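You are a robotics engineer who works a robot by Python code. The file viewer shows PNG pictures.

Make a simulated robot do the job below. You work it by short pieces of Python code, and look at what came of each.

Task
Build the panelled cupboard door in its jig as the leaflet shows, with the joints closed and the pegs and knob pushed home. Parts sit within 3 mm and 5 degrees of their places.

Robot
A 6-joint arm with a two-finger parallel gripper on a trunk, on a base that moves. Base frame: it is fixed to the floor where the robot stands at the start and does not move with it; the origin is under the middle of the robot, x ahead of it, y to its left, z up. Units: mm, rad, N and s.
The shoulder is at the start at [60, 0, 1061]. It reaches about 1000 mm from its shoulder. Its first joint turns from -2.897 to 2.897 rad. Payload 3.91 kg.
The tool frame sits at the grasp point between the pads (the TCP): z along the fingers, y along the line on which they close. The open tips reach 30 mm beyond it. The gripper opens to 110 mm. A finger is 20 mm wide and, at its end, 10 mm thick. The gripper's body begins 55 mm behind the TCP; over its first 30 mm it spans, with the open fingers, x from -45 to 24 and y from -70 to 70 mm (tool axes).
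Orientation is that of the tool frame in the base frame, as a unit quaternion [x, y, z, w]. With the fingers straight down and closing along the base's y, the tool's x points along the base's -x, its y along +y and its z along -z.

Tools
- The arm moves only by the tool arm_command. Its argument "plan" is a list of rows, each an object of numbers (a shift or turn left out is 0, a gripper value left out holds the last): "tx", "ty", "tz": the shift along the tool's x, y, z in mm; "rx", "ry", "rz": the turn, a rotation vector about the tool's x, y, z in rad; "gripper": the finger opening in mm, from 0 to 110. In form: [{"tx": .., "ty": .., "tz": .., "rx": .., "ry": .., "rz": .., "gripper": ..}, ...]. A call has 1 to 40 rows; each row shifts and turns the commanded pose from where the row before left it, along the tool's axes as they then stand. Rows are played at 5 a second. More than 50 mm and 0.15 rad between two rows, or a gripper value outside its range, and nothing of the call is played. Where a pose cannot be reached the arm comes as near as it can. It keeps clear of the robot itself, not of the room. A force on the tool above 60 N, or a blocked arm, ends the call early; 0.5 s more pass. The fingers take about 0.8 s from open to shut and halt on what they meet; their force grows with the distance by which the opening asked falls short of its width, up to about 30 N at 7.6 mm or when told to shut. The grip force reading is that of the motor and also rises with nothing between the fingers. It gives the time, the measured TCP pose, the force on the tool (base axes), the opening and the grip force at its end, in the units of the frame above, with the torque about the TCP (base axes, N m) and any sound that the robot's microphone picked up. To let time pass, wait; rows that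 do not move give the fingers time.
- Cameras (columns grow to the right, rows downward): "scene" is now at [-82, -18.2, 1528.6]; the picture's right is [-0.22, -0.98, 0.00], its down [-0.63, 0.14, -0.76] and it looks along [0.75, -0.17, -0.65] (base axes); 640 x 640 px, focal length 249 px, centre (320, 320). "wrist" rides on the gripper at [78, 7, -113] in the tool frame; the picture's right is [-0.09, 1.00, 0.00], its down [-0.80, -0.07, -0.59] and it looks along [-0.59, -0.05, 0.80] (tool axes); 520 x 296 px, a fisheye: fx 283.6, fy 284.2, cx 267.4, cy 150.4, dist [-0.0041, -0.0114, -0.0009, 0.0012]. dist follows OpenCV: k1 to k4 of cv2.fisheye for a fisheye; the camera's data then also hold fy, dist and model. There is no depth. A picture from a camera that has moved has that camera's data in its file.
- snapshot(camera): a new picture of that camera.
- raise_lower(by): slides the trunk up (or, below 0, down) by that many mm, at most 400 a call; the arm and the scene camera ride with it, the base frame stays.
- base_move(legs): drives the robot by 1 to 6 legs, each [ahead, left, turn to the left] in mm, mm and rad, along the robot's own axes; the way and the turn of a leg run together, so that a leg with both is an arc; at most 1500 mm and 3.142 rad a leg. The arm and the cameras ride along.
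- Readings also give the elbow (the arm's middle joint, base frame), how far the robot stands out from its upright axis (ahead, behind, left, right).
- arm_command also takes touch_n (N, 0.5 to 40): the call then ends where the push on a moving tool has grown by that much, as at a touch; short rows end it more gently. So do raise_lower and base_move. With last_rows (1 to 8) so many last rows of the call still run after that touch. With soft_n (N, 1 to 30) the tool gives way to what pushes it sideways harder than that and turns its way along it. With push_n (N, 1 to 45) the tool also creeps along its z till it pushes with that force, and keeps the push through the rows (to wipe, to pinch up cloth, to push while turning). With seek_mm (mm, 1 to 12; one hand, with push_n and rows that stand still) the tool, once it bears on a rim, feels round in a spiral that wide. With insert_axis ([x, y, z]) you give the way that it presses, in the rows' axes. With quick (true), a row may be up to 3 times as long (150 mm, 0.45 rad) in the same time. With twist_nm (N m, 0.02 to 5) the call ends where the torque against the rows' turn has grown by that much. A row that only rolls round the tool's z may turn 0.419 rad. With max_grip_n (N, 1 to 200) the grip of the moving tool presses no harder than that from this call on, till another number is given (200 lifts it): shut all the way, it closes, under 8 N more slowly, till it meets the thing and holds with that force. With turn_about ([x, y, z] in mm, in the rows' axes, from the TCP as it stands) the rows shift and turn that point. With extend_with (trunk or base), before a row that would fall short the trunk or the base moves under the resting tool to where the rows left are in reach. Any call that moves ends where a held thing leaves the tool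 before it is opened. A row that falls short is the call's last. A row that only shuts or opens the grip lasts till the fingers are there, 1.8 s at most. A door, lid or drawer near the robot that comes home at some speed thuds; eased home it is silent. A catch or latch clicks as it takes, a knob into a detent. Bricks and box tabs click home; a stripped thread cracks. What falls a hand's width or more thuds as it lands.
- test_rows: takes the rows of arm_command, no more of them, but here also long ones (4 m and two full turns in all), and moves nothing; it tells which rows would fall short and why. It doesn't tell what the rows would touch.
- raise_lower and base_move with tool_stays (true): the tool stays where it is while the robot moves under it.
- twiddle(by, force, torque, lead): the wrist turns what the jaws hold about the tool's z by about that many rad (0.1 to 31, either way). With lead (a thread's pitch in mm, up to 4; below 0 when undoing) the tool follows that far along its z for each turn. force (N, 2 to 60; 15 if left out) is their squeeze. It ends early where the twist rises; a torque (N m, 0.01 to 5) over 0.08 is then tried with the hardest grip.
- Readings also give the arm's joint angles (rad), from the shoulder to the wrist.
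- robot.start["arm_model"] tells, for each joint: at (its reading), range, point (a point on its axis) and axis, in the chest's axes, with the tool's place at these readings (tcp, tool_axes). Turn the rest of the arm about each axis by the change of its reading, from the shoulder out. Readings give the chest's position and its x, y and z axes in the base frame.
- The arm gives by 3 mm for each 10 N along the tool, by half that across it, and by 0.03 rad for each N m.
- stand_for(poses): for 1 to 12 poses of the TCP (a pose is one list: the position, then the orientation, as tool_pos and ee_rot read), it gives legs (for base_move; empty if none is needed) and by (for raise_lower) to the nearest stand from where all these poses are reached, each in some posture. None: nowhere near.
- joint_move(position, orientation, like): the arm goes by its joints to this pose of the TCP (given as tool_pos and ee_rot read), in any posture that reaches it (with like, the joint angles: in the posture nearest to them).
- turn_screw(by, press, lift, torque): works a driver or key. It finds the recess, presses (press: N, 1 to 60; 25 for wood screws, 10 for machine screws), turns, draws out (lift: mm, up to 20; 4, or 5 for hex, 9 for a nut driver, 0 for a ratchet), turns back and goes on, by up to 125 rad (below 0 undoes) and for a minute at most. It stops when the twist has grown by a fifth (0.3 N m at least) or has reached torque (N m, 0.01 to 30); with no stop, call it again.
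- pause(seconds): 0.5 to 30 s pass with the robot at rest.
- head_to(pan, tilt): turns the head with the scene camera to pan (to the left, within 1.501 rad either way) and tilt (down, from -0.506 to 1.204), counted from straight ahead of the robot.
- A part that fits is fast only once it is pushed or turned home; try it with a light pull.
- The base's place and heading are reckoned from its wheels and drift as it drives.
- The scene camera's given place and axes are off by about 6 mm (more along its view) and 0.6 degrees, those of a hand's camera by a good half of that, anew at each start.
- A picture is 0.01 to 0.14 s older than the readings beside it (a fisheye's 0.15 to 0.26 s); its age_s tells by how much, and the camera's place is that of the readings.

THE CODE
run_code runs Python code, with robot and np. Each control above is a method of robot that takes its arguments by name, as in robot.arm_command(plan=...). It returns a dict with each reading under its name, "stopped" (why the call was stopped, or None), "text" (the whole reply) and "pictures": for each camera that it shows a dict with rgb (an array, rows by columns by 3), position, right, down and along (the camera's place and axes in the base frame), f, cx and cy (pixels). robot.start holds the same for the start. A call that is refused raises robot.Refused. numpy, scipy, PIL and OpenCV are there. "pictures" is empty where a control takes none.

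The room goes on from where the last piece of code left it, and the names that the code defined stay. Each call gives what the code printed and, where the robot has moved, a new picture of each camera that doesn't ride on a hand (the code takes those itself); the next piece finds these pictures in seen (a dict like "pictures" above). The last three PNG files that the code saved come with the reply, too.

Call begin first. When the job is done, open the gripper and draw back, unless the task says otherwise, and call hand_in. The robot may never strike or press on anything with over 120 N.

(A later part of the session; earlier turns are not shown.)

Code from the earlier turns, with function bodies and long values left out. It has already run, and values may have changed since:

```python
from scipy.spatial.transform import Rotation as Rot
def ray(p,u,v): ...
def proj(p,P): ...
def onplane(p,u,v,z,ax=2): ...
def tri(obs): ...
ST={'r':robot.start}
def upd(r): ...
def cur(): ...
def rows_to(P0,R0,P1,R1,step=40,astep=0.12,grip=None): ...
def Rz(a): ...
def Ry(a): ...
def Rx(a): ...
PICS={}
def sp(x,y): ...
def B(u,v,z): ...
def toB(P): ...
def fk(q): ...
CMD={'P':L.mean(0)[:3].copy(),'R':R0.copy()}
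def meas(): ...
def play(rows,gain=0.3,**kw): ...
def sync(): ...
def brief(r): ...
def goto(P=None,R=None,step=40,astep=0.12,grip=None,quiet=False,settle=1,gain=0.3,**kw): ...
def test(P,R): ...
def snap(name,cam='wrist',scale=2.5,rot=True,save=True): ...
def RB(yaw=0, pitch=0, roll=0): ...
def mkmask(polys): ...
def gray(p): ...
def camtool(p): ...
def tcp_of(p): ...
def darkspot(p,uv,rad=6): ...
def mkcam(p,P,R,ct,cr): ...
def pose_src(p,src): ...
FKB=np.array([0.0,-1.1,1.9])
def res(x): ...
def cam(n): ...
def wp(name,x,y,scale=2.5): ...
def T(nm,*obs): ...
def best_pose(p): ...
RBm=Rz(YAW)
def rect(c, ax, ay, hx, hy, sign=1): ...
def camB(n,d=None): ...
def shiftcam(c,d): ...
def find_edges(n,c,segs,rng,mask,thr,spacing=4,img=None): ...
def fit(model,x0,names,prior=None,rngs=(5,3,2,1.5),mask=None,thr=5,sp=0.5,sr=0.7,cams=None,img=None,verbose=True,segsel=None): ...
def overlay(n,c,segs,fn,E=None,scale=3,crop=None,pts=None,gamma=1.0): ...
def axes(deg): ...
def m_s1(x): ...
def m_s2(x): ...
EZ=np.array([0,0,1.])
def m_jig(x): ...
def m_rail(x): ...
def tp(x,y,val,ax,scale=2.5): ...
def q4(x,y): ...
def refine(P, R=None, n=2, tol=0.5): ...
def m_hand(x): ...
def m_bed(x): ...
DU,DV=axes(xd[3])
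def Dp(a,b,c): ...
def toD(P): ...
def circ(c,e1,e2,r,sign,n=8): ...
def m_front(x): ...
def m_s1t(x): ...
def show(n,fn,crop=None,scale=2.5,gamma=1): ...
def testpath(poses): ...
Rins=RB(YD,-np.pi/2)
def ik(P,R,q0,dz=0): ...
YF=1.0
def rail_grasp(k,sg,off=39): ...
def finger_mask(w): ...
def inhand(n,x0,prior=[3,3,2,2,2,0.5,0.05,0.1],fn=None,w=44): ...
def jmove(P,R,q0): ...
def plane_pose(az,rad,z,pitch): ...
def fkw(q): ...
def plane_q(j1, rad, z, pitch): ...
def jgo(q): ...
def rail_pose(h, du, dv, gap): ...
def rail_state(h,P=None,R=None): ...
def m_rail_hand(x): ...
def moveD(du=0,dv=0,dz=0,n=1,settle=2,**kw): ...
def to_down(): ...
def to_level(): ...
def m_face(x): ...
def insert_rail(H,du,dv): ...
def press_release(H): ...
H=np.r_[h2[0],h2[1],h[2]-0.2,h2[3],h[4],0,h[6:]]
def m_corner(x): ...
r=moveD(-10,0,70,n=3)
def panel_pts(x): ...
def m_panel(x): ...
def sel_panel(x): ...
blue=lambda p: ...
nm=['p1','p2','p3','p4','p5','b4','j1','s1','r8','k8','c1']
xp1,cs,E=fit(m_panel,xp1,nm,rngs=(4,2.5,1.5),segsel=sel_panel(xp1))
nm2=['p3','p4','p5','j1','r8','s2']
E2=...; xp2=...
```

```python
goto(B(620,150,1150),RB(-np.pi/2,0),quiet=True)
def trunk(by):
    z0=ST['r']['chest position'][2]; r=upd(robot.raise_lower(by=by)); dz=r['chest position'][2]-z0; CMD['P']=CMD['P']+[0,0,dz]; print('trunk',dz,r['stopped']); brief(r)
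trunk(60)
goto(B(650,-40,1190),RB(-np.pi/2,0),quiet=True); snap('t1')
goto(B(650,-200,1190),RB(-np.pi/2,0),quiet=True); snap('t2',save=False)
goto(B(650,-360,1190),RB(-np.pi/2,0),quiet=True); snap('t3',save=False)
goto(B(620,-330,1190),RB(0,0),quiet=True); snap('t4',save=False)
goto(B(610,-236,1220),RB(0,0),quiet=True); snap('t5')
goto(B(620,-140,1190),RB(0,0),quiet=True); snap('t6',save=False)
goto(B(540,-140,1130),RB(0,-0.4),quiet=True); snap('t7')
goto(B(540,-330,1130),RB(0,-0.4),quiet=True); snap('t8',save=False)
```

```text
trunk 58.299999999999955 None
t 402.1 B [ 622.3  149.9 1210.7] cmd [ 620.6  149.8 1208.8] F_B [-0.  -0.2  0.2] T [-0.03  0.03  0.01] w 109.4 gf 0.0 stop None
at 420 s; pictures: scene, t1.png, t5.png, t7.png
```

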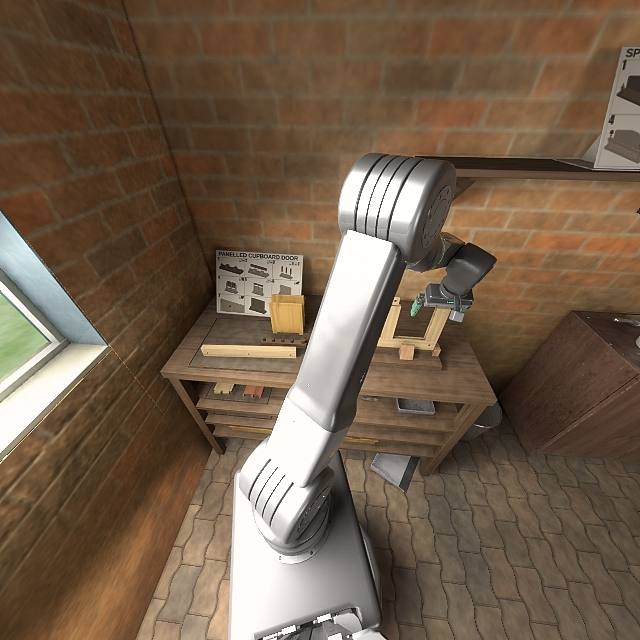

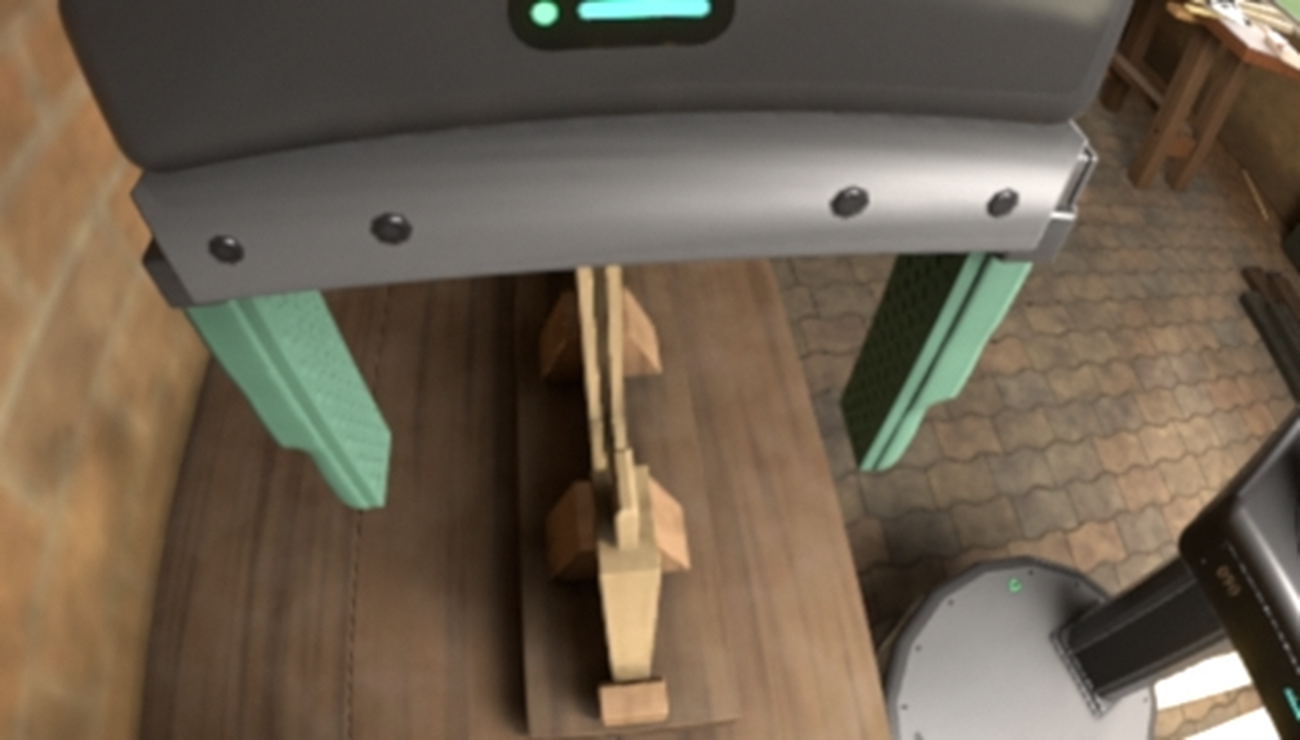

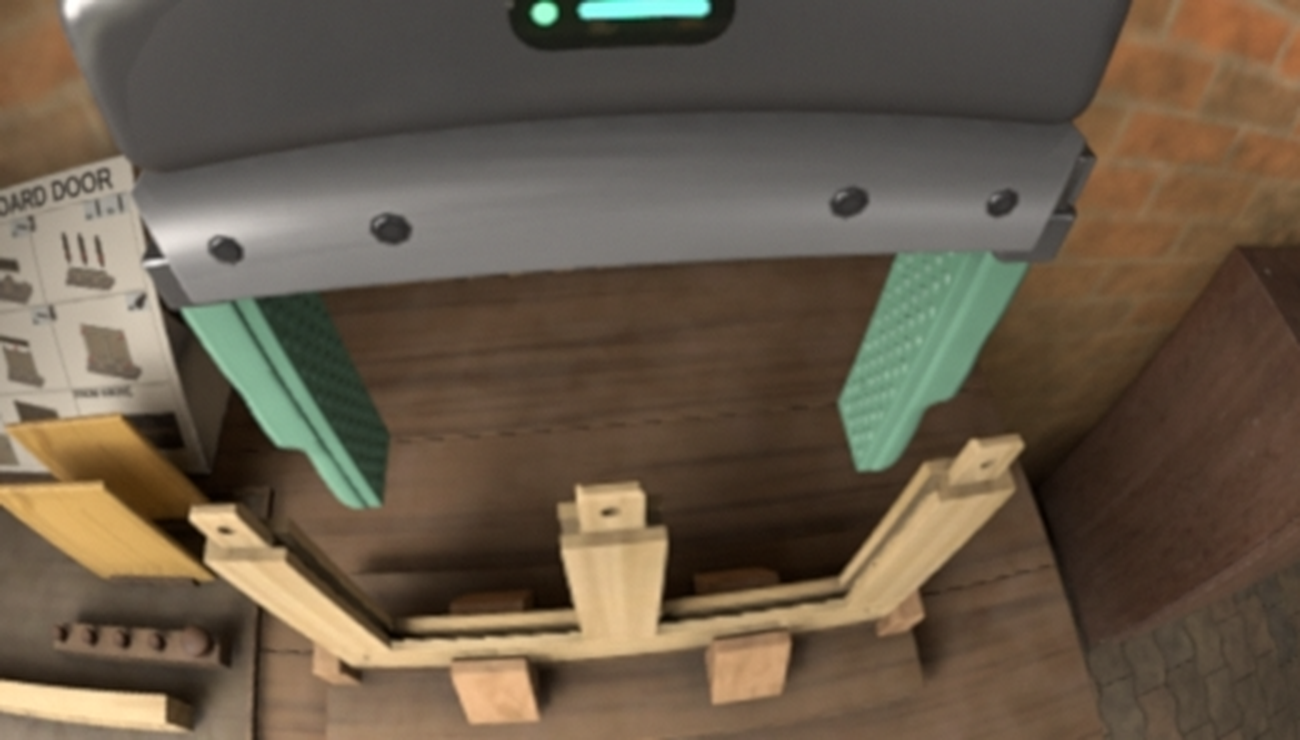

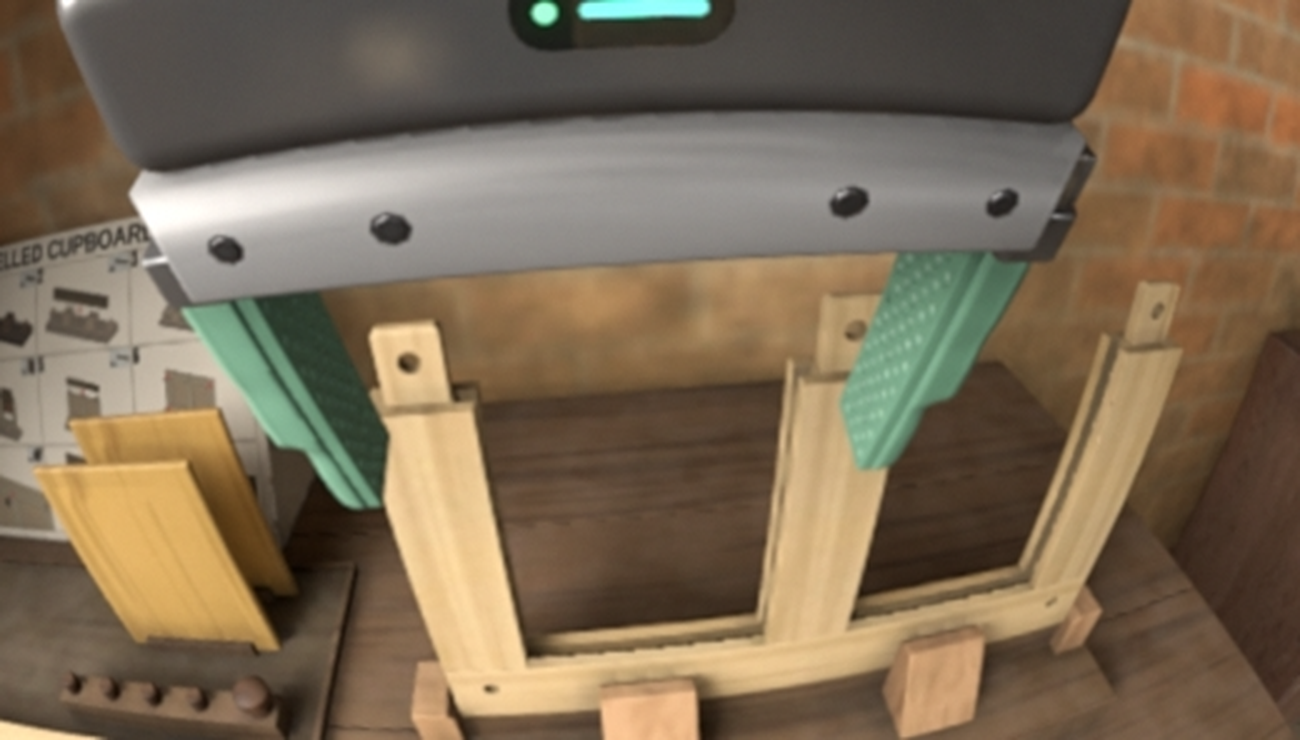

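```python
def box_edges(c,ax,h,which='012',sign=0):
    # returns segments and, for each, the two face normals with a point
    S=[];I=[]
    for k in range(3):
        if str(k) not in which: continue
        i,j=[a for a in range(3) if a!=k]
        for si in(1,-1):
            for sj in(1,-1):
                m=c+si*h[i]*ax[i]+sj*h[j]*ax[j]
                S.append((m-h[k]*ax[k],m+h[k]*ax[k],-(si*ax[i]+sj*ax[j]),sign)); I.append((m,si*ax[i],sj*ax[j]))
    return S,I
def sil_sel(I,cams=None,extra=None):
    C={}
    def f(n,s):
        if n not in C: C[n]=(cams[n] if cams else camB(n))['position']
        m,a,b=I[s]; o=C[n]-m
        return bool((o@a>0)!=(o@b>0))
    return f
def m_rails(x,info=False):
    S=[];I=[]
    for k,v in enumerate((167,0,-167)):
        du,dv=x[2*k:2*k+2]; base=Dp(x[9],v+x[10],0); up=(EZ*158+du*DU+dv*DV); up=up/np.linalg.norm(up)
        ax=[DU,DV,up]
        s,i=box_edges(base+up*100,ax,[11,22,55],'2'); S+=s;I+=i
        tt=x[6]; s,i=box_edges(base+up*(tt-12),ax,[x[7]/2,x[8]/2,12],'2'); S+=s;I+=i
        s,i=box_edges(base+up*(tt-12),ax,[x[7]/2,x[8]/2,12],'01')
        for a,b in zip(s,i):
            if (b[0]-base)@up>tt-5: S.append(a);I.append(b)
    return (S,I) if info else S
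x0=[0,0,0,0,0,0,189.3,7,26,0,0.7]
nm=['t%d'%i for i in range(1,9)]
xr,cs,E=fit(m_rails,x0,nm,rngs=(3,2,1.5),segsel=sil_sel(m_rails(x0,True)[1]),thr=4)
print('tops du',xr[9]+xr[0:6:2],'dv',xr[10]+xr[1:6:2])
overlay('t6',cs['t6'],m_rails(xr),'o1.png',E['t6'],scale=4,crop=(200,300,1300,740))
overlay('t2',cs['t2'],m_rails(xr),'o2.png',E['t2'],scale=6,crop=(480,250,800,740))
```

```text
x [  0.45   0.55  -0.01   0.66  -0.07   0.08 190.32   6.86  26.25  -0.12  -0.22] 
sd [0.23 0.26 0.22 0.21 0.23 0.27 0.34 0.22 0.21 0.26 0.28] n 640 med 0.24 D [0.69 0.6  0.46 0.37 0.26 0.45]
tops du [ 0.334 -0.127 -0.19 ] dv [ 0.324  0.439 -0.141]
at 420 s; pictures: o1.png, o2.png
```

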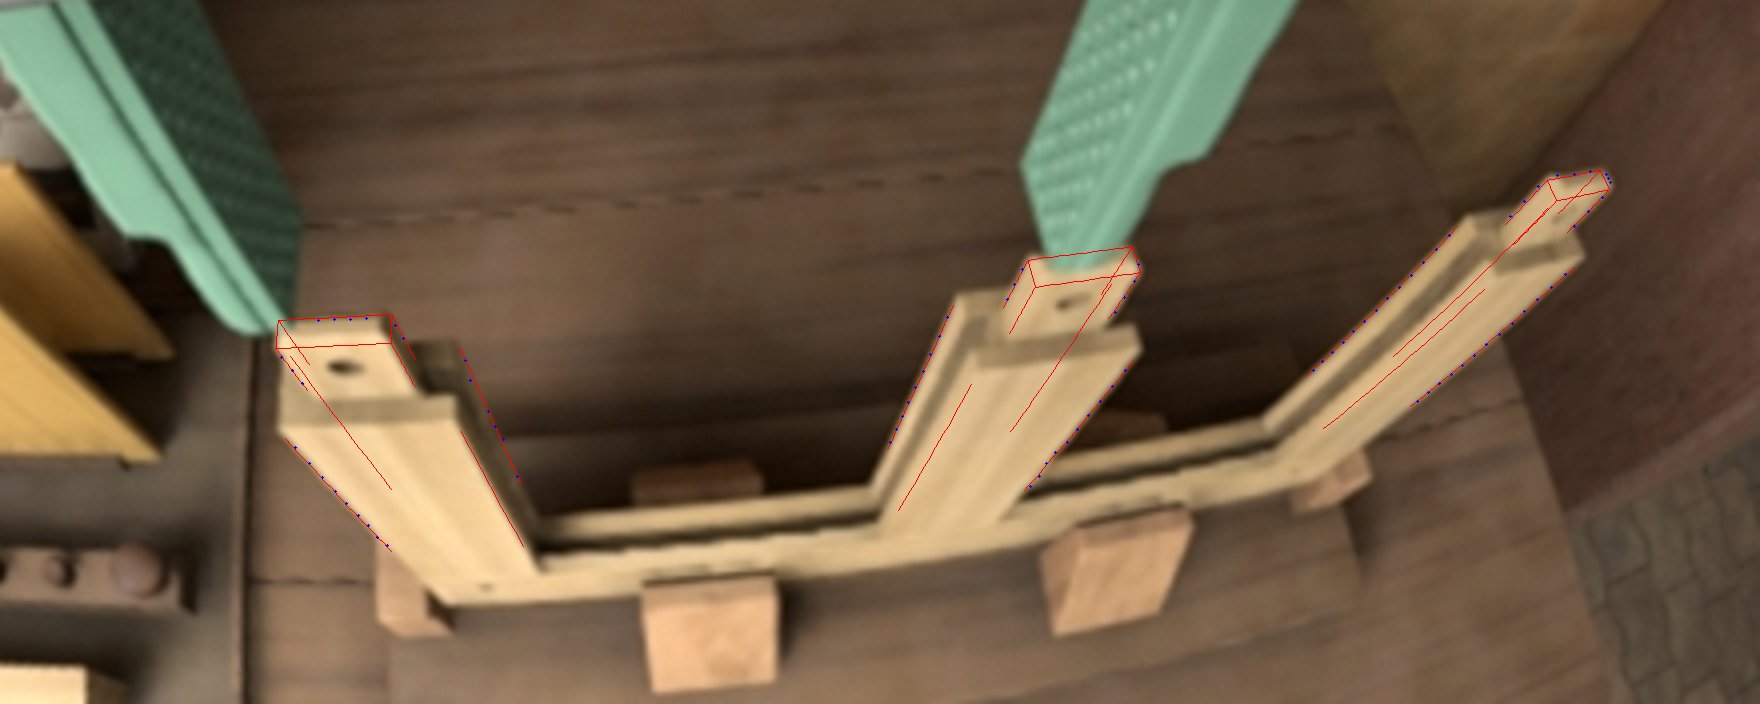

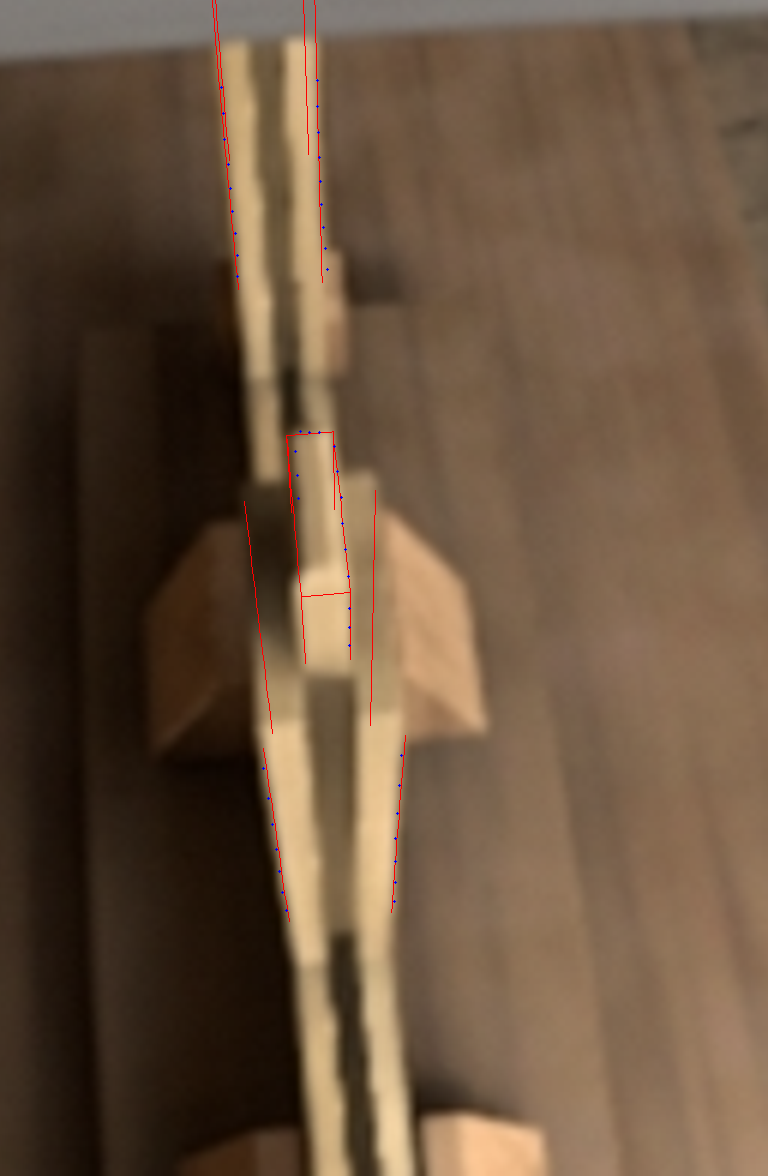

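```python
def panel_grasp(xp):
    R=RB(-np.pi/2+np.radians(xp[3])); return B(xp[0],xp[1],xp[2]-2)-YF*R[:,1],R
Pg,Rg=panel_grasp(xp1)
goto(B(560,-100,1200),RB(-0.6),quiet=True)
goto(B(680,178,1150),Rg,grip=24,quiet=True)
goto(Pg+[0,0,60],Rg,quiet=True)
refine(Pg+[0,0,40],Rg,3)
snap('q1',save=False); overlay('q1',camB('q1'),m_panel(xp1),'o1.png',scale=2.5)
r=goto(Pg,Rg,step=8,touch_n=3)
snap('q2')
```

```text
err B [0.18 0.95 0.33] rot mrad [1.1 1.6 6.9]
t 431.0 B [717.8 176.  979.5] cmd [717.1 177.3 978.9] F_B [-0.4 -0.8  1. ] T [-0.01  0.01  0.  ] w 24.3 gf 0.0 stop None
at 432 s; pictures: scene, o1.png, q2.png
```

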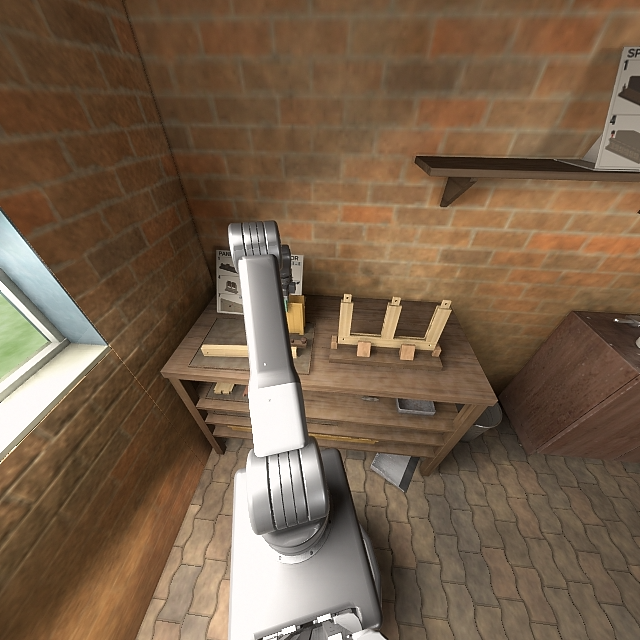

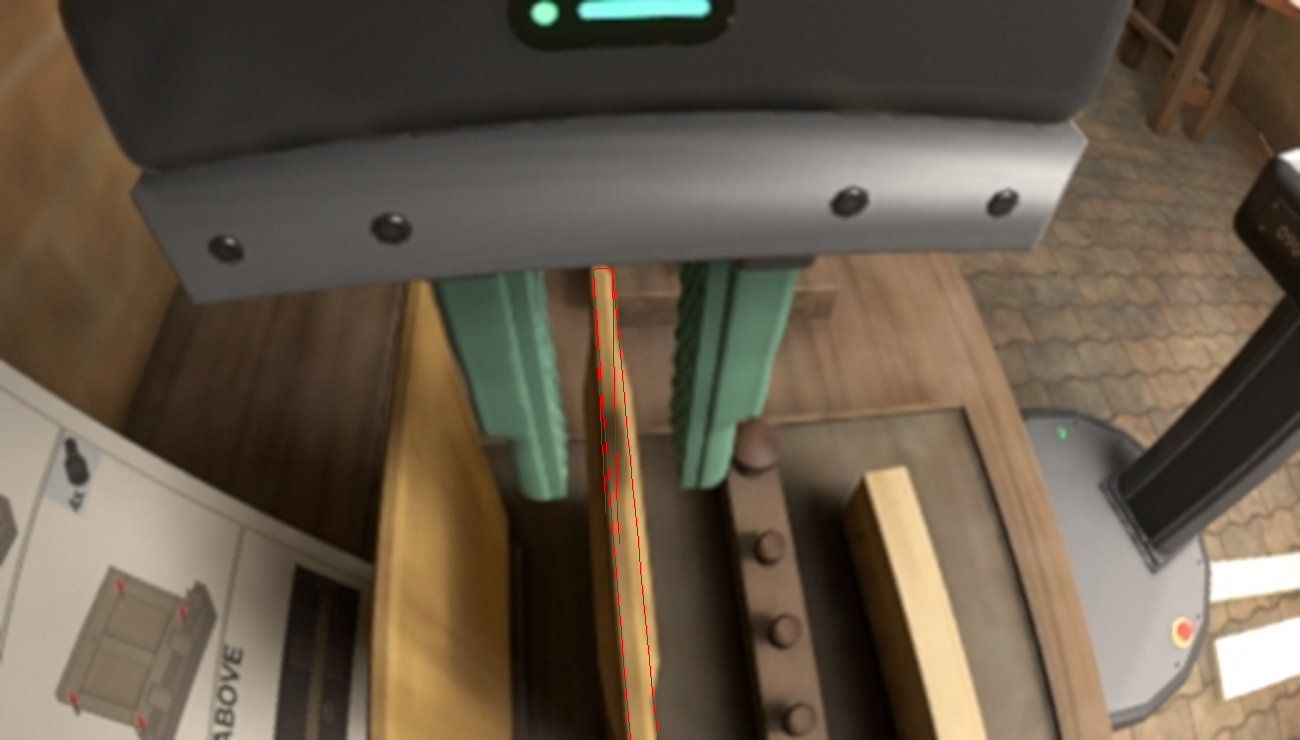

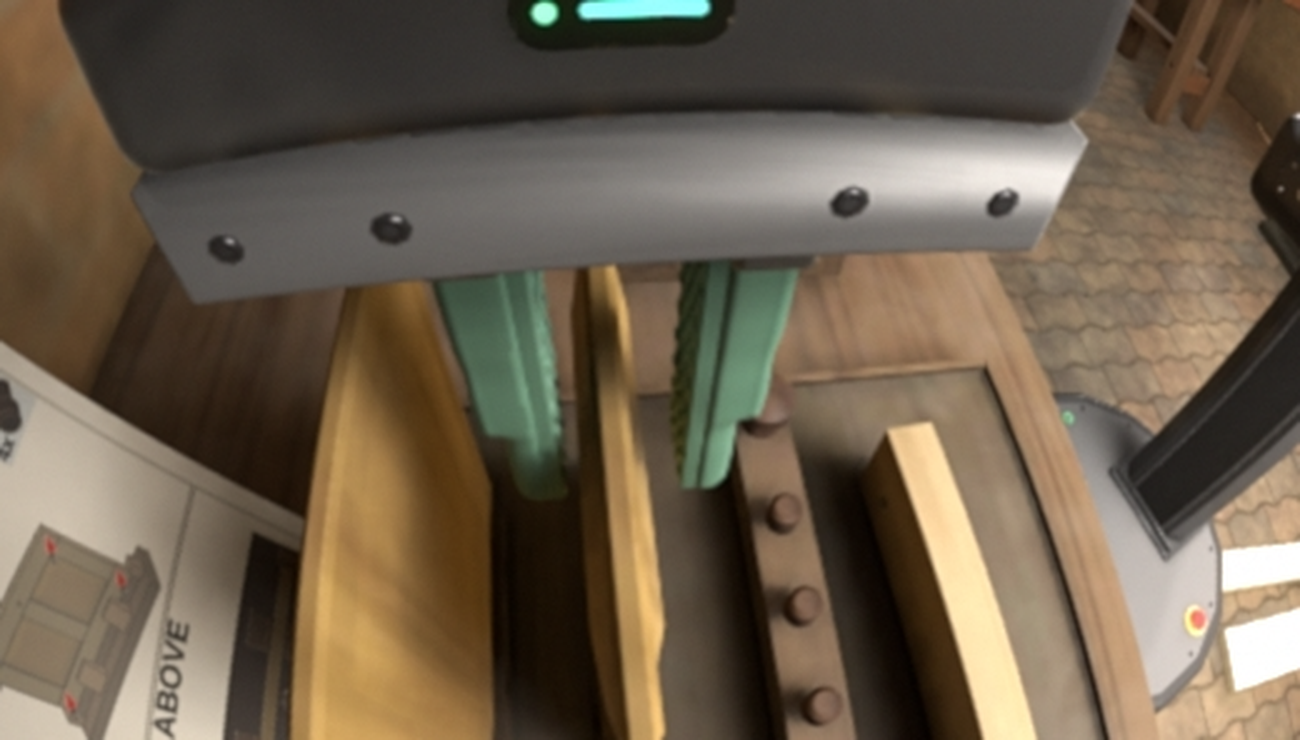

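```python
r=goto(Pg+B(0.6,0,-20),Rg,step=5,touch_n=3)
snap('q2',save=False); 
r=play([{'gripper':0},{},{},{}]); brief(r)
snap('q3'); Pq,Rq=best_pose(PICS['q3']); print(toB(Pq),toB(Rot.from_matrix(Rq@Rg.T).as_rotvec())*1000, toB(best_pose(PICS['q2'])[0]))
r=goto(CMD['P']+[0,0,25],step=5,settle=3,touch_n=8)
snap('q4')
```

```text
t 432.9 B [717.8 177.8 958.9] cmd [717.5 177.8 958.7] F_B [-0.8  0.3  0.1] T [ 0.01 -0.02  0.01] w 24.3 gf 0.1 stop None
t 434.8 B [718.  177.3 959.2] cmd [717.7 177.7 958.9] F_B [-0.5 -0.5 -0.6] T [ 0.    0.02 -0.02] w 14.5 gf 30.1 stop None
    ['meanF_B [ 0.15 -0.53 -0.04]']
[717.076 177.71  959.406] [ 1.092 -3.873 -0.905] [716.958 178.1   959.211]
t 437.1 B [718.  177.6 983.8] cmd [717.8 177.6 983.8] F_B [ 0.1 -0.1 -2. ] T [0.02 0.03 0.  ] w 14.5 gf 30.6 stop None
    ['meanF_B [ 0.18  0.65 -1.76]']
at 438 s; pictures: scene, q3.png, q4.png
```

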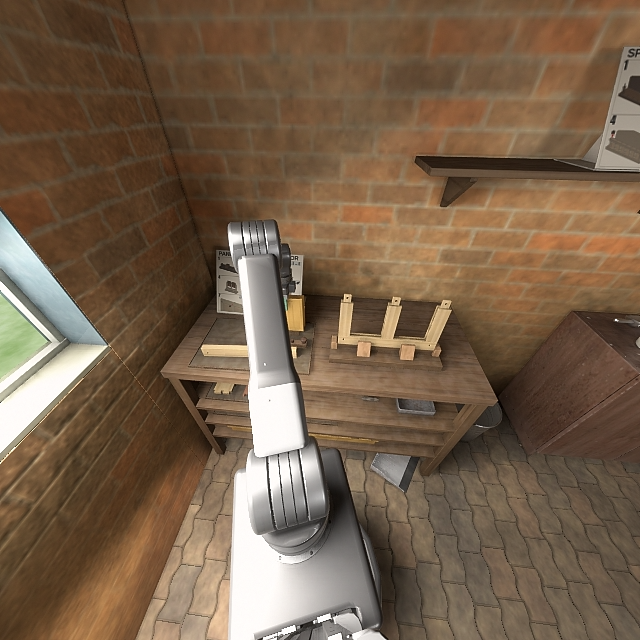

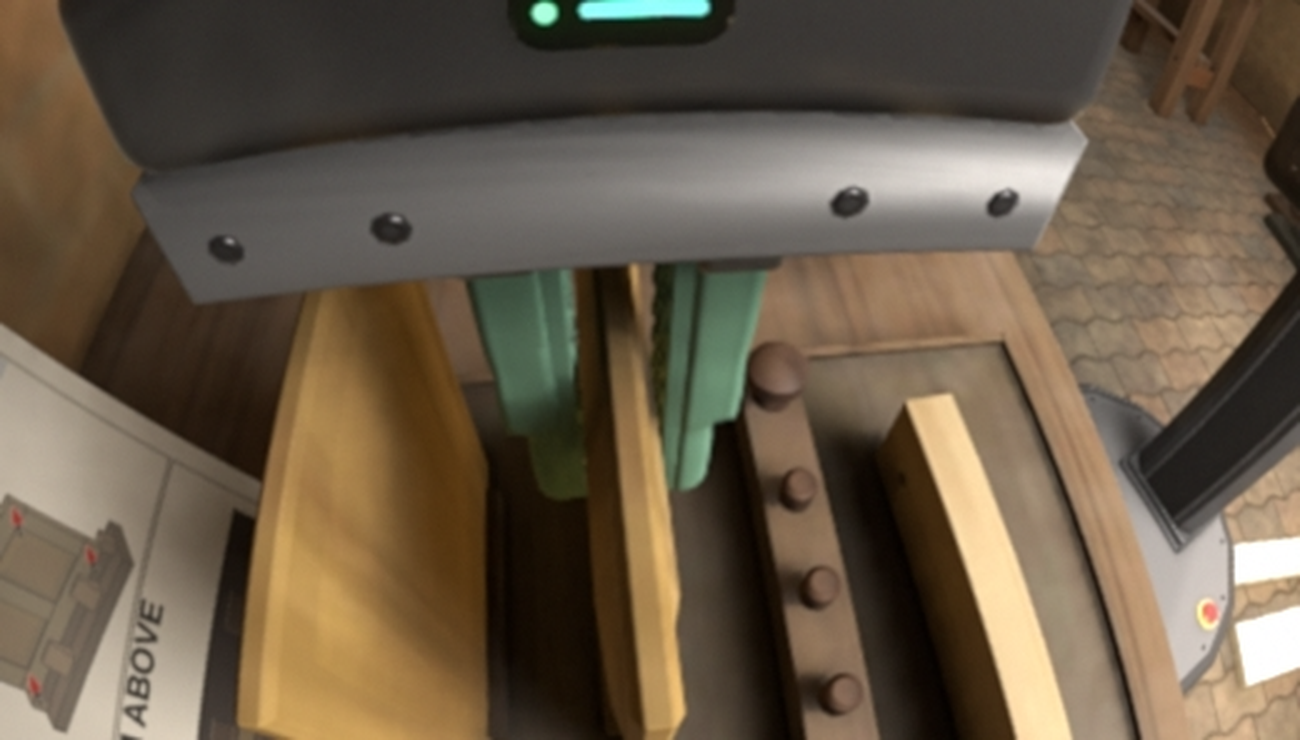

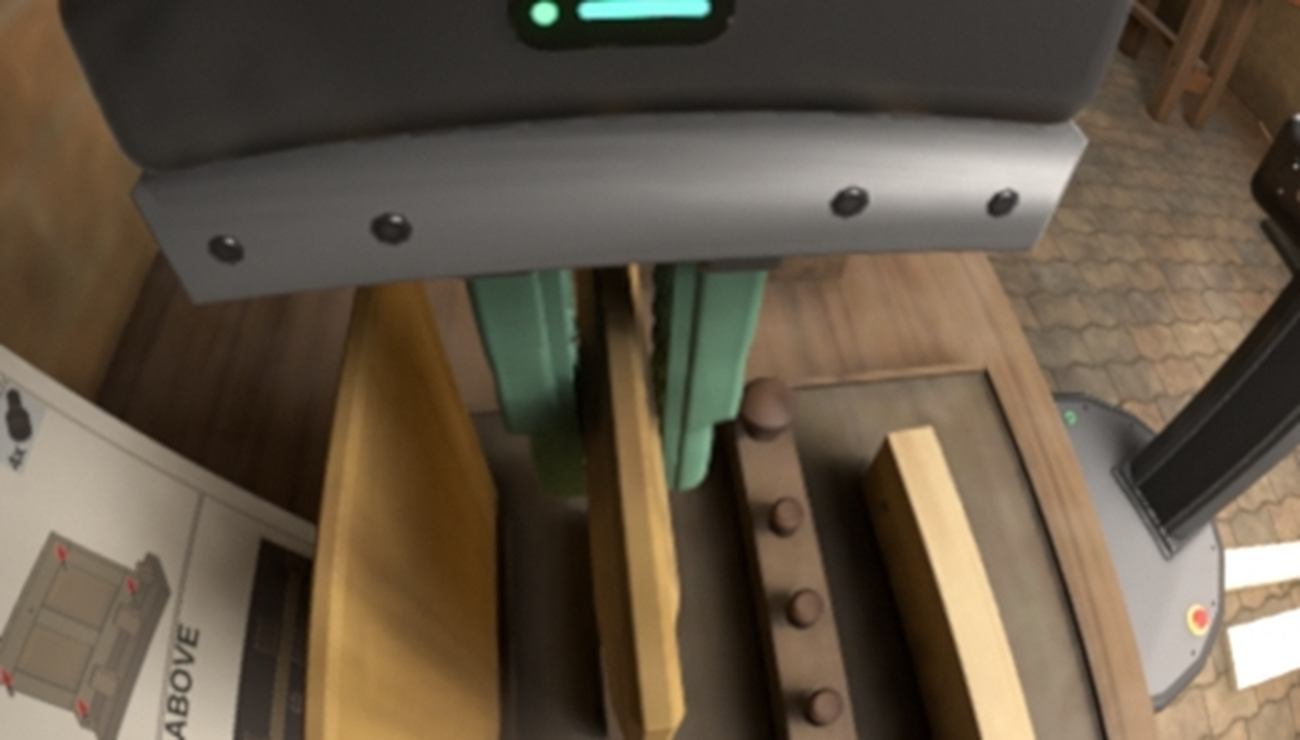

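```python
def panel_hand(xp,Pq,Rq):
    # panel frame in tool: top centre and axes; its plane is taken as the pads' plane
    top=Rq.T@(B(xp[0],xp[1],xp[2])-Pq); dn=Rq.T@(-EZ); top[1]=YF
    ez=np.array([dn[0],0,1.]); ez/=np.linalg.norm(ez); ey=np.array([0,1.,0]); ex=np.cross(ey,ez)
    return top,np.array([ex,ey,ez]).T
RP=RBm@np.array([DV,DU,-EZ]).T
def panel_pose(hp,du,dv,zb):
    top,Rh=hp; R=RP@Rh.T; bot=top+Rh[:,2]*173
    return RBm@Dp(du,dv,zb)-R@bot,R
def panel_state(hp,P=None,R=None):
    if P is None: m=meas(); P=(m[0]+m[2]-FKB)/2; R=m[1]
    top,Rh=hp; bot=top+Rh[:,2]*173
    return toD(toB(P+R@top)).round(1),toD(toB(P+R@bot)).round(1),np.degrees(toB(Rot.from_matrix(R@Rh@RP.T).as_rotvec())).round(2)
hp=panel_hand(xp1,(Pq+best_pose(PICS['q2'])[0])/2,Rq); print(hp)
P_,R_=panel_pose(hp,-0.1,-83.3,202)
testpath([(B(680,178,1100),Rg),(B(640,100,1270),Rg),(P_+[0,0,15],R_),(P_,R_)])
goto(B(700,178,1100),quiet=True)
goto(B(640,100,1270),quiet=True)
goto(P_+[0,0,15],R_,step=30,quiet=True)
refine(P_,R_,3)
snap('q5'); print(panel_state(hp,*best_pose(PICS['q5'])))
```

```text
(array([ -0.064,   1.   , -21.331]), array([[ 1.   ,  0.   , -0.001],
       [-0.   ,  1.   ,  0.   ],
       [ 0.001,  0.   ,  1.   ]]))
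6 every row is in reach
err B [ 0.51 -0.37 -0.61] rot mrad [-0.5 -2.8 -0. ]
(array([  0.2, -83.4, 374.5]), array([  0.6, -83.6, 201.5]), array([-0.07, -0.14,  0.  ]))
at 447 s; pictures: scene, q5.png
```

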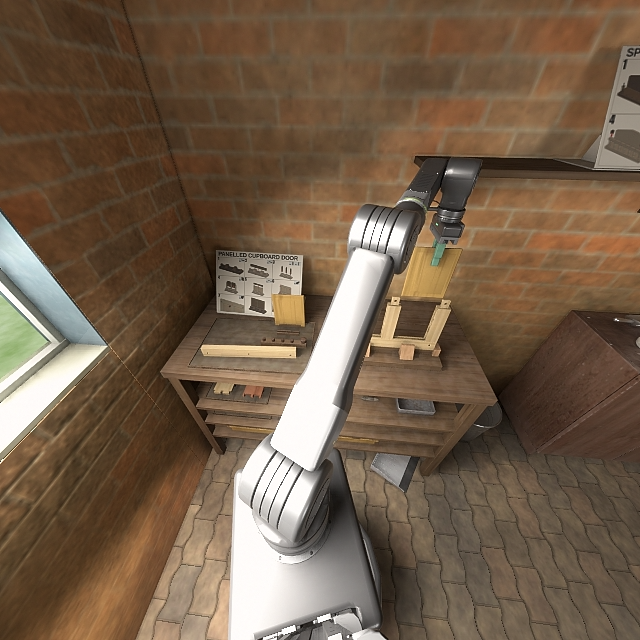

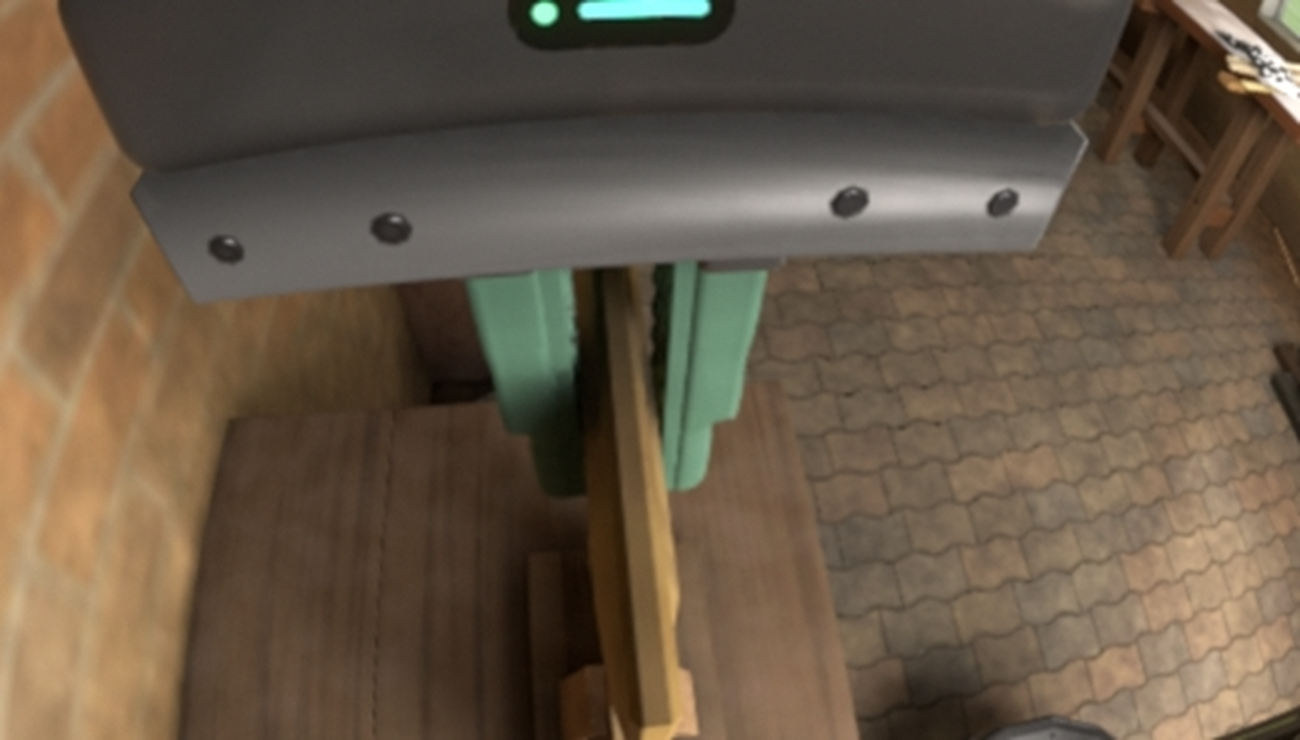

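```python
def panel_down(hp,du,dv,zs,step=2,touch=4):
    for zb in zs:
        P_,R_=panel_pose(hp,du,dv,zb); r=goto(P_,R_,step=step,touch_n=touch,settle=2); print(panel_state(hp))
        if r['stopped']: break
    return r
r=panel_down(hp,-0.1,-83.3,[180,165])
if not r['stopped']:
    refine(*panel_pose(hp,-0.1,-83.3,163),3); print(panel_state(hp))
    r=panel_down(hp,-0.1,-83.3,[150,135],step=1.5)
```

```text
t 449.5 B [ 652.2 -318.3 1231.3] cmd [ 650.7 -318.8 1231.2] F_B [-0.3 -0.2 -2.3] T [ 0.    0.   -0.01] w 14.5 gf 30.4 stop None
    ['meanF_B [ 0.12  0.25 -1.56]']
(array([  1.4, -82.5, 352. ]), array([  1.9, -82.6, 179. ]), array([-0.03, -0.16, -0.  ]))
t 451.7 B [ 651.2 -319.2 1215.4] cmd [ 650.4 -319.1 1215.9] F_B [ 0.2  0.3 -1.1] T [-0.03 -0.02 -0.02] w 14.5 gf 30.1 stop None
    ['meanF_B [ 0.18  0.15 -1.99]']
(array([  0.5, -83.2, 336.7]), array([ -1.2, -83.4, 163.7]), array([-0.07,  0.57, -0.  ]))
err B [-0.24 -0.72 -0.64] rot mrad [0.2 1.6 1.2]
(array([ -0.3, -84. , 335.4]), array([ -0.6, -84. , 162.4]), array([0.01, 0.09, 0.07]))
t 455.6 B [ 649.7 -319.3 1202.1] cmd [ 649.9 -319.1 1201.4] F_B [ 0.9 -0.3 -2. ] T [ 0.03 -0.   -0.03] w 14.5 gf 30.2 stop None
    ['meanF_B [ 0.14  0.   -1.82]']
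(array([ -1.3, -83.9, 323.6]), array([ -1.3, -84. , 150.6]), array([-0.06, -0.  ,  0.07]))
t 458.4 B [ 650.8 -319.  1186.9] cmd [ 650.2 -319.  1186.3] F_B [-0.3  0.  -2. ] T [ 0.03 -0.03  0.01] w 14.5 gf 29.9 stop None
    ['meanF_B [ 0.42  0.66 -1.93]']
(array([ -0.4, -83.8, 307.8]), array([ -0.9, -84.1, 134.8]), array([-0.08,  0.16,  0.07]))
at 458 s; pictures: scene
```

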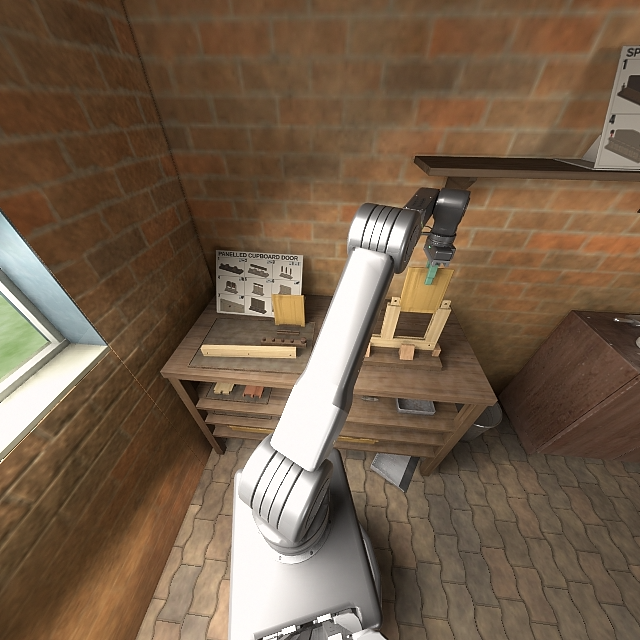

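```python
r=panel_down(hp,-0.1,-83.3,[100,60,20,4],step=3,touch=5)
if not r['stopped']: r=panel_down(hp,-0.1,-83.3,[-11],step=1.2,touch=5)
snap('q6')
```

```text
t 461.4 B [ 649.6 -318.7 1150.9] cmd [ 649.9 -319.  1151. ] F_B [-0.4  0.1 -2.2] T [ 0.02 -0.02 -0.03] w 14.5 gf 29.6 stop None
    ['meanF_B [-0.03  0.43 -1.85]']
(array([ -1.3, -83.5, 272.1]), array([ -1.6, -83.5,  99.1]), array([0.01, 0.09, 0.07]))
t 464.8 B [ 651.1 -320.  1110.6] cmd [ 650.4 -319.3 1110.9] F_B [ 0.5 -0.  -2. ] T [-0.02 -0.03 -0.01] w 14.5 gf 29.8 stop None
    ['meanF_B [ 0.39 -0.1  -2.28]']
(array([ -0.2, -84.3, 232.3]), array([ -0.2, -84.5,  59.3]), array([-0.06, -0.  ,  0.07]))
t 468.2 B [ 648.9 -318.2 1073.3] cmd [ 649.7 -318.8 1071.8] F_B [ 1.3  0.1 -1.7] T [-0.04 -0.04  0.05] w 14.5 gf 30.7 stop None
    ['meanF_B [ 0.64 -0.35 -1.76]']
(array([ -1.5, -83.2, 194.2]), array([ -1.5, -83.4,  21.2]), array([-0.06, -0.  , -0.09]))
t 470.2 B [ 651.8 -319.4 1056.6] cmd [ 650.5 -319.2 1055.5] F_B [-0.6 -1.7 -2.1] T [ 0.02  0.01 -0.05] w 14.5 gf 30.0 stop None
    ['meanF_B [ 0.08 -0.18 -2.14]']
(array([  0.3, -84.1, 177.2]), array([  0.3, -83.8,   4.2]), array([ 0.1 ,  0.03, -0.09]))
t 473.0 B [ 650.4 -319.4 1046.1] cmd [ 650.4 -319.4 1046.1] F_B [-0.3 -0.7 -1.4] T [-0.01  0.02 -0.01] w 14.5 gf 30.2 stop stopped in row 12: the force on the tool changed by as much as was asked; the commanded pose now lies on the row's line, as far along as the tool got
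    ["stopped in row 12: the force on the tool changed by as much as was asked; the commanded pose now lies on the row's line, as far along as the tool got"]
(array([ -0. , -84.3, 167.2]), array([ -0.6, -84. ,  -5.8]), array([ 0.08,  0.19, -0.  ]))
at 474 s; pictures: scene, q6.png
```

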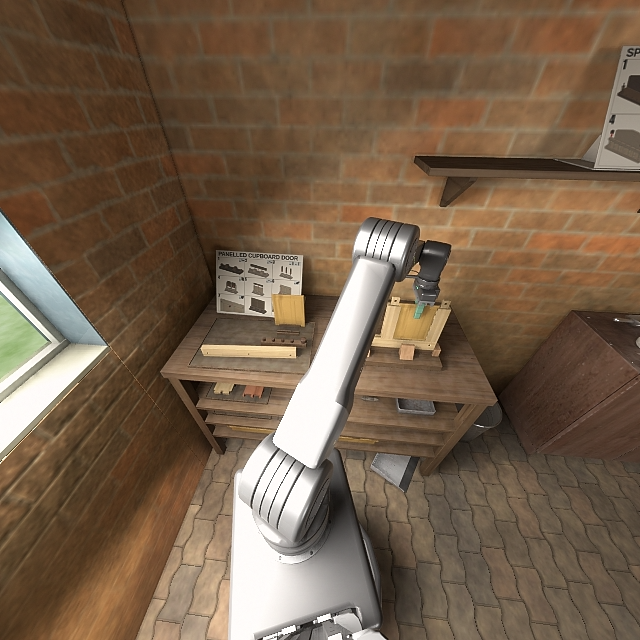

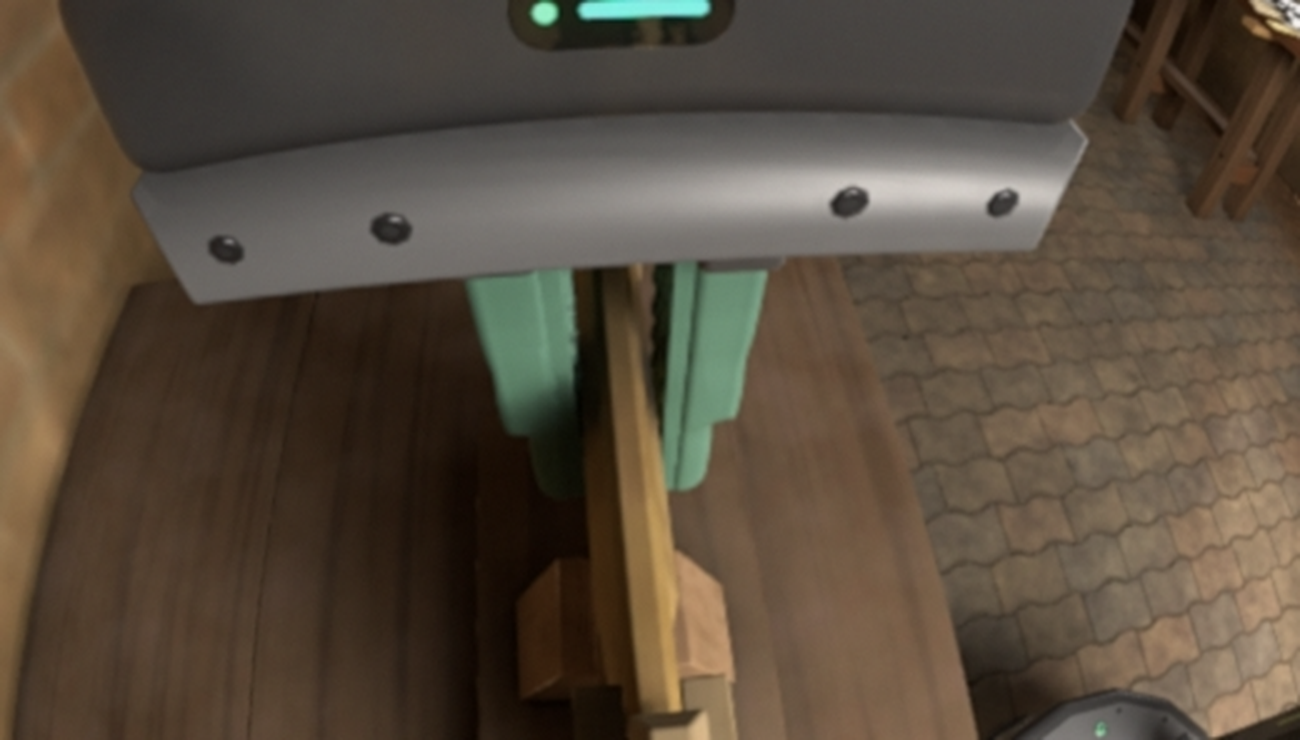

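```python
def panel_press(hp):
    tot=0
    for i in range(10):
        r=moveD(0,0,-1.5); tot+=1.5; print(toB(r['mean force']).round(1),panel_state(hp)[:2])
        if r['mean force'][2]>10: break
    r=moveD(0,0,tot-2,n=3); brief(r)
    r=play([{'gripper':32},{},{},{}],gain=0); brief(r)
    r=moveD(0,0,100,n=5); brief(r)
panel_press(hp)
snap('q7')
Pg,Rg=panel_grasp(xp2)
goto(B(660,100,1180),Rg,grip=26,quiet=True)
testpath([(Pg+[0,0,60],Rg),(Pg+[0,0,-20],Rg),(Pg+[0,0,20],Rg)])
```

```text
[ 0.7 -0.2  1.8] (array([ -0.5, -84.3, 166.2]), array([ -0.7, -84.3,  -6.8]))
[ 0.1 -0.6  4.8] (array([ -0.5, -84.4, 166. ]), array([ -0.6, -84.1,  -7. ]))
[-0.7 -0.5  8.6] (array([  0.2, -84.1, 166. ]), array([  0.1, -83.8,  -7. ]))
[ 0.2  0.7 12.6] (array([ -0.8, -84.1, 165.3]), array([ -0.4, -84.2,  -7.7]))
t 477.4 B [ 650.1 -320.1 1044.9] cmd [ 650.4 -319.4 1044.1] F_B [-0.8 -0.5  2.4] T [ 0.06 -0.03  0.04] w 14.5 gf 30.1 stop None
    ['meanF_B [-0.02 -0.2   2.88]']
t 479.2 B [ 651.3 -319.6 1046. ] cmd [ 650.4 -319.4 1044.1] F_B [-0.9 -0.2 -0.2] T [ 0.02  0.05 -0.02] w 32.1 gf 0.0 stop None
    ['meanF_B [-0.11 -0.03 -0.34]']
t 480.7 B [ 648.5 -318.7 1144.6] cmd [ 650.4 -319.4 1144.1] F_B [-0.   0.4 -0.5] T [-0.02  0.02  0.04] w 32.1 gf 0.1 stop None
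    ['meanF_B [0.08 0.02 0.86]']
3 every row is in reach
at 484 s; pictures: scene, q7.png
```

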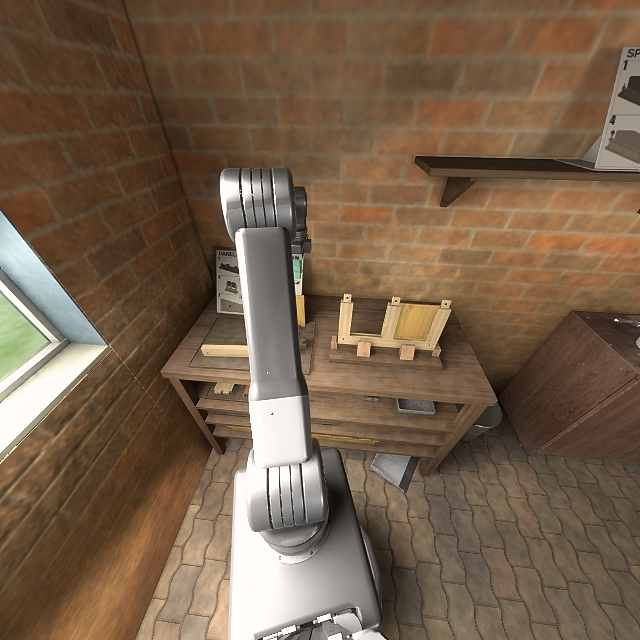

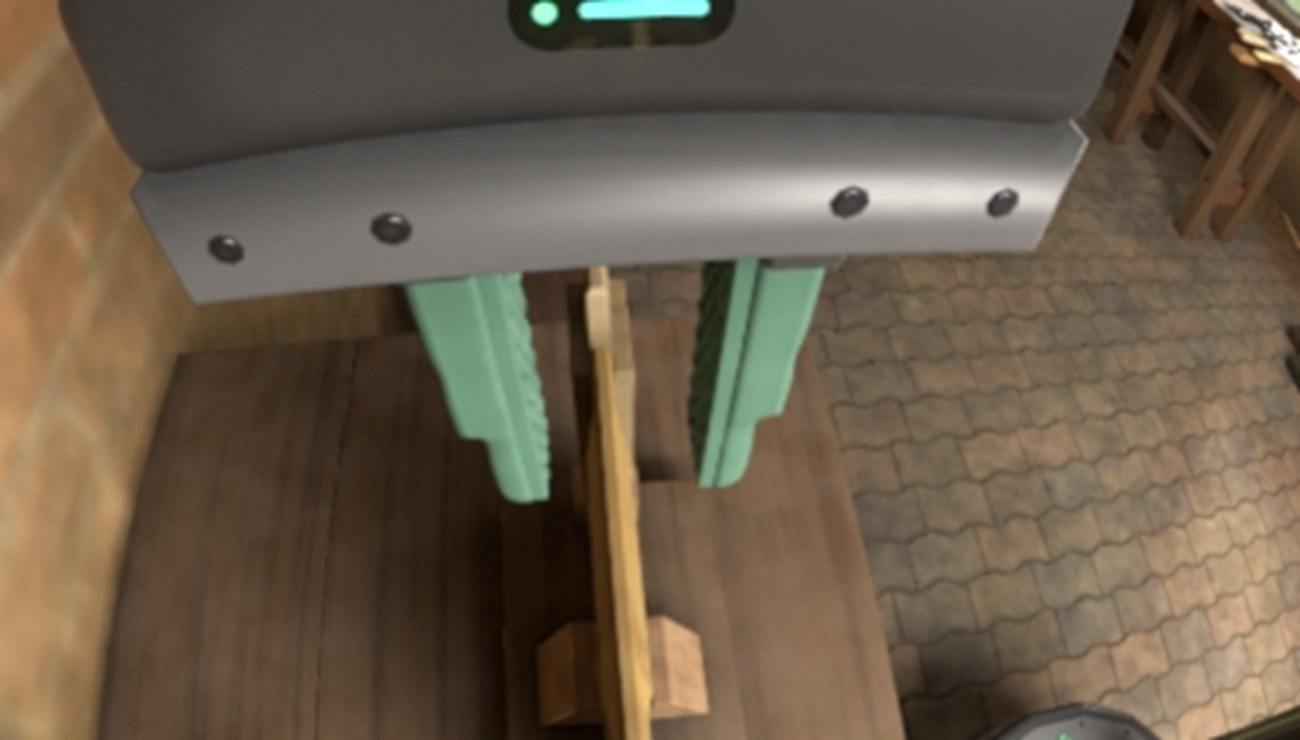

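```python
goto(B(680,178,1100),RB(0,0),grip=110,quiet=True); snap('p6',save=False)
goto(B(660,178,1020),RB(0,-0.35),quiet=True); snap('p7',save=False)
goto(B(720,178,1100),RB(-np.pi/2,0),quiet=True)
goto(B(760,178,1060),RB(-np.pi/2,0),quiet=True); snap('p8',save=False)
nm2=['p4','p5','p6','p7','p8','q1']
xp2,cs2,E2=fit(m_panel,xp2,nm2[:-1],prior=[20,20,1,5,3,0.5,0.3,0.2],rngs=(3,2,1.5),segsel=sel_panel(xp2))
overlay('p7',cs2['p7'],m_panel(xp2),'o1.png',E2['p7'],scale=4,crop=(300,250,1000,740))
Pg,Rg=panel_grasp(xp2)
goto(Pg+[0,0,55],Rg,grip=27,quiet=True)
refine(Pg+[0,0,40],Rg,3)
r=goto(Pg+B(0.3,0,-20),Rg,step=6,touch_n=3)
snap('q2')
```

```text
x [774.36 179.11 980.77   1.68   0.28 136.2  172.59   5.36] 
sd [0.31 0.32 0.44 0.07 0.09 0.27 0.28 0.15] n 320 med 0.23 D [0.29 0.27 0.2  0.2  0.13 0.15]
err B [-0.98 -0.18 -0.56] rot mrad [ 0.5 -2.8 -3.1]
t 500.7 B [775.8 179.8 957.1] cmd [774.3 179.3 958.3] F_B [0.2 0.9 0.4] T [-0.01  0.02  0.  ] w 27.1 gf 0.1 stop None
at 501 s; pictures: scene, o1.png, q2.png
```

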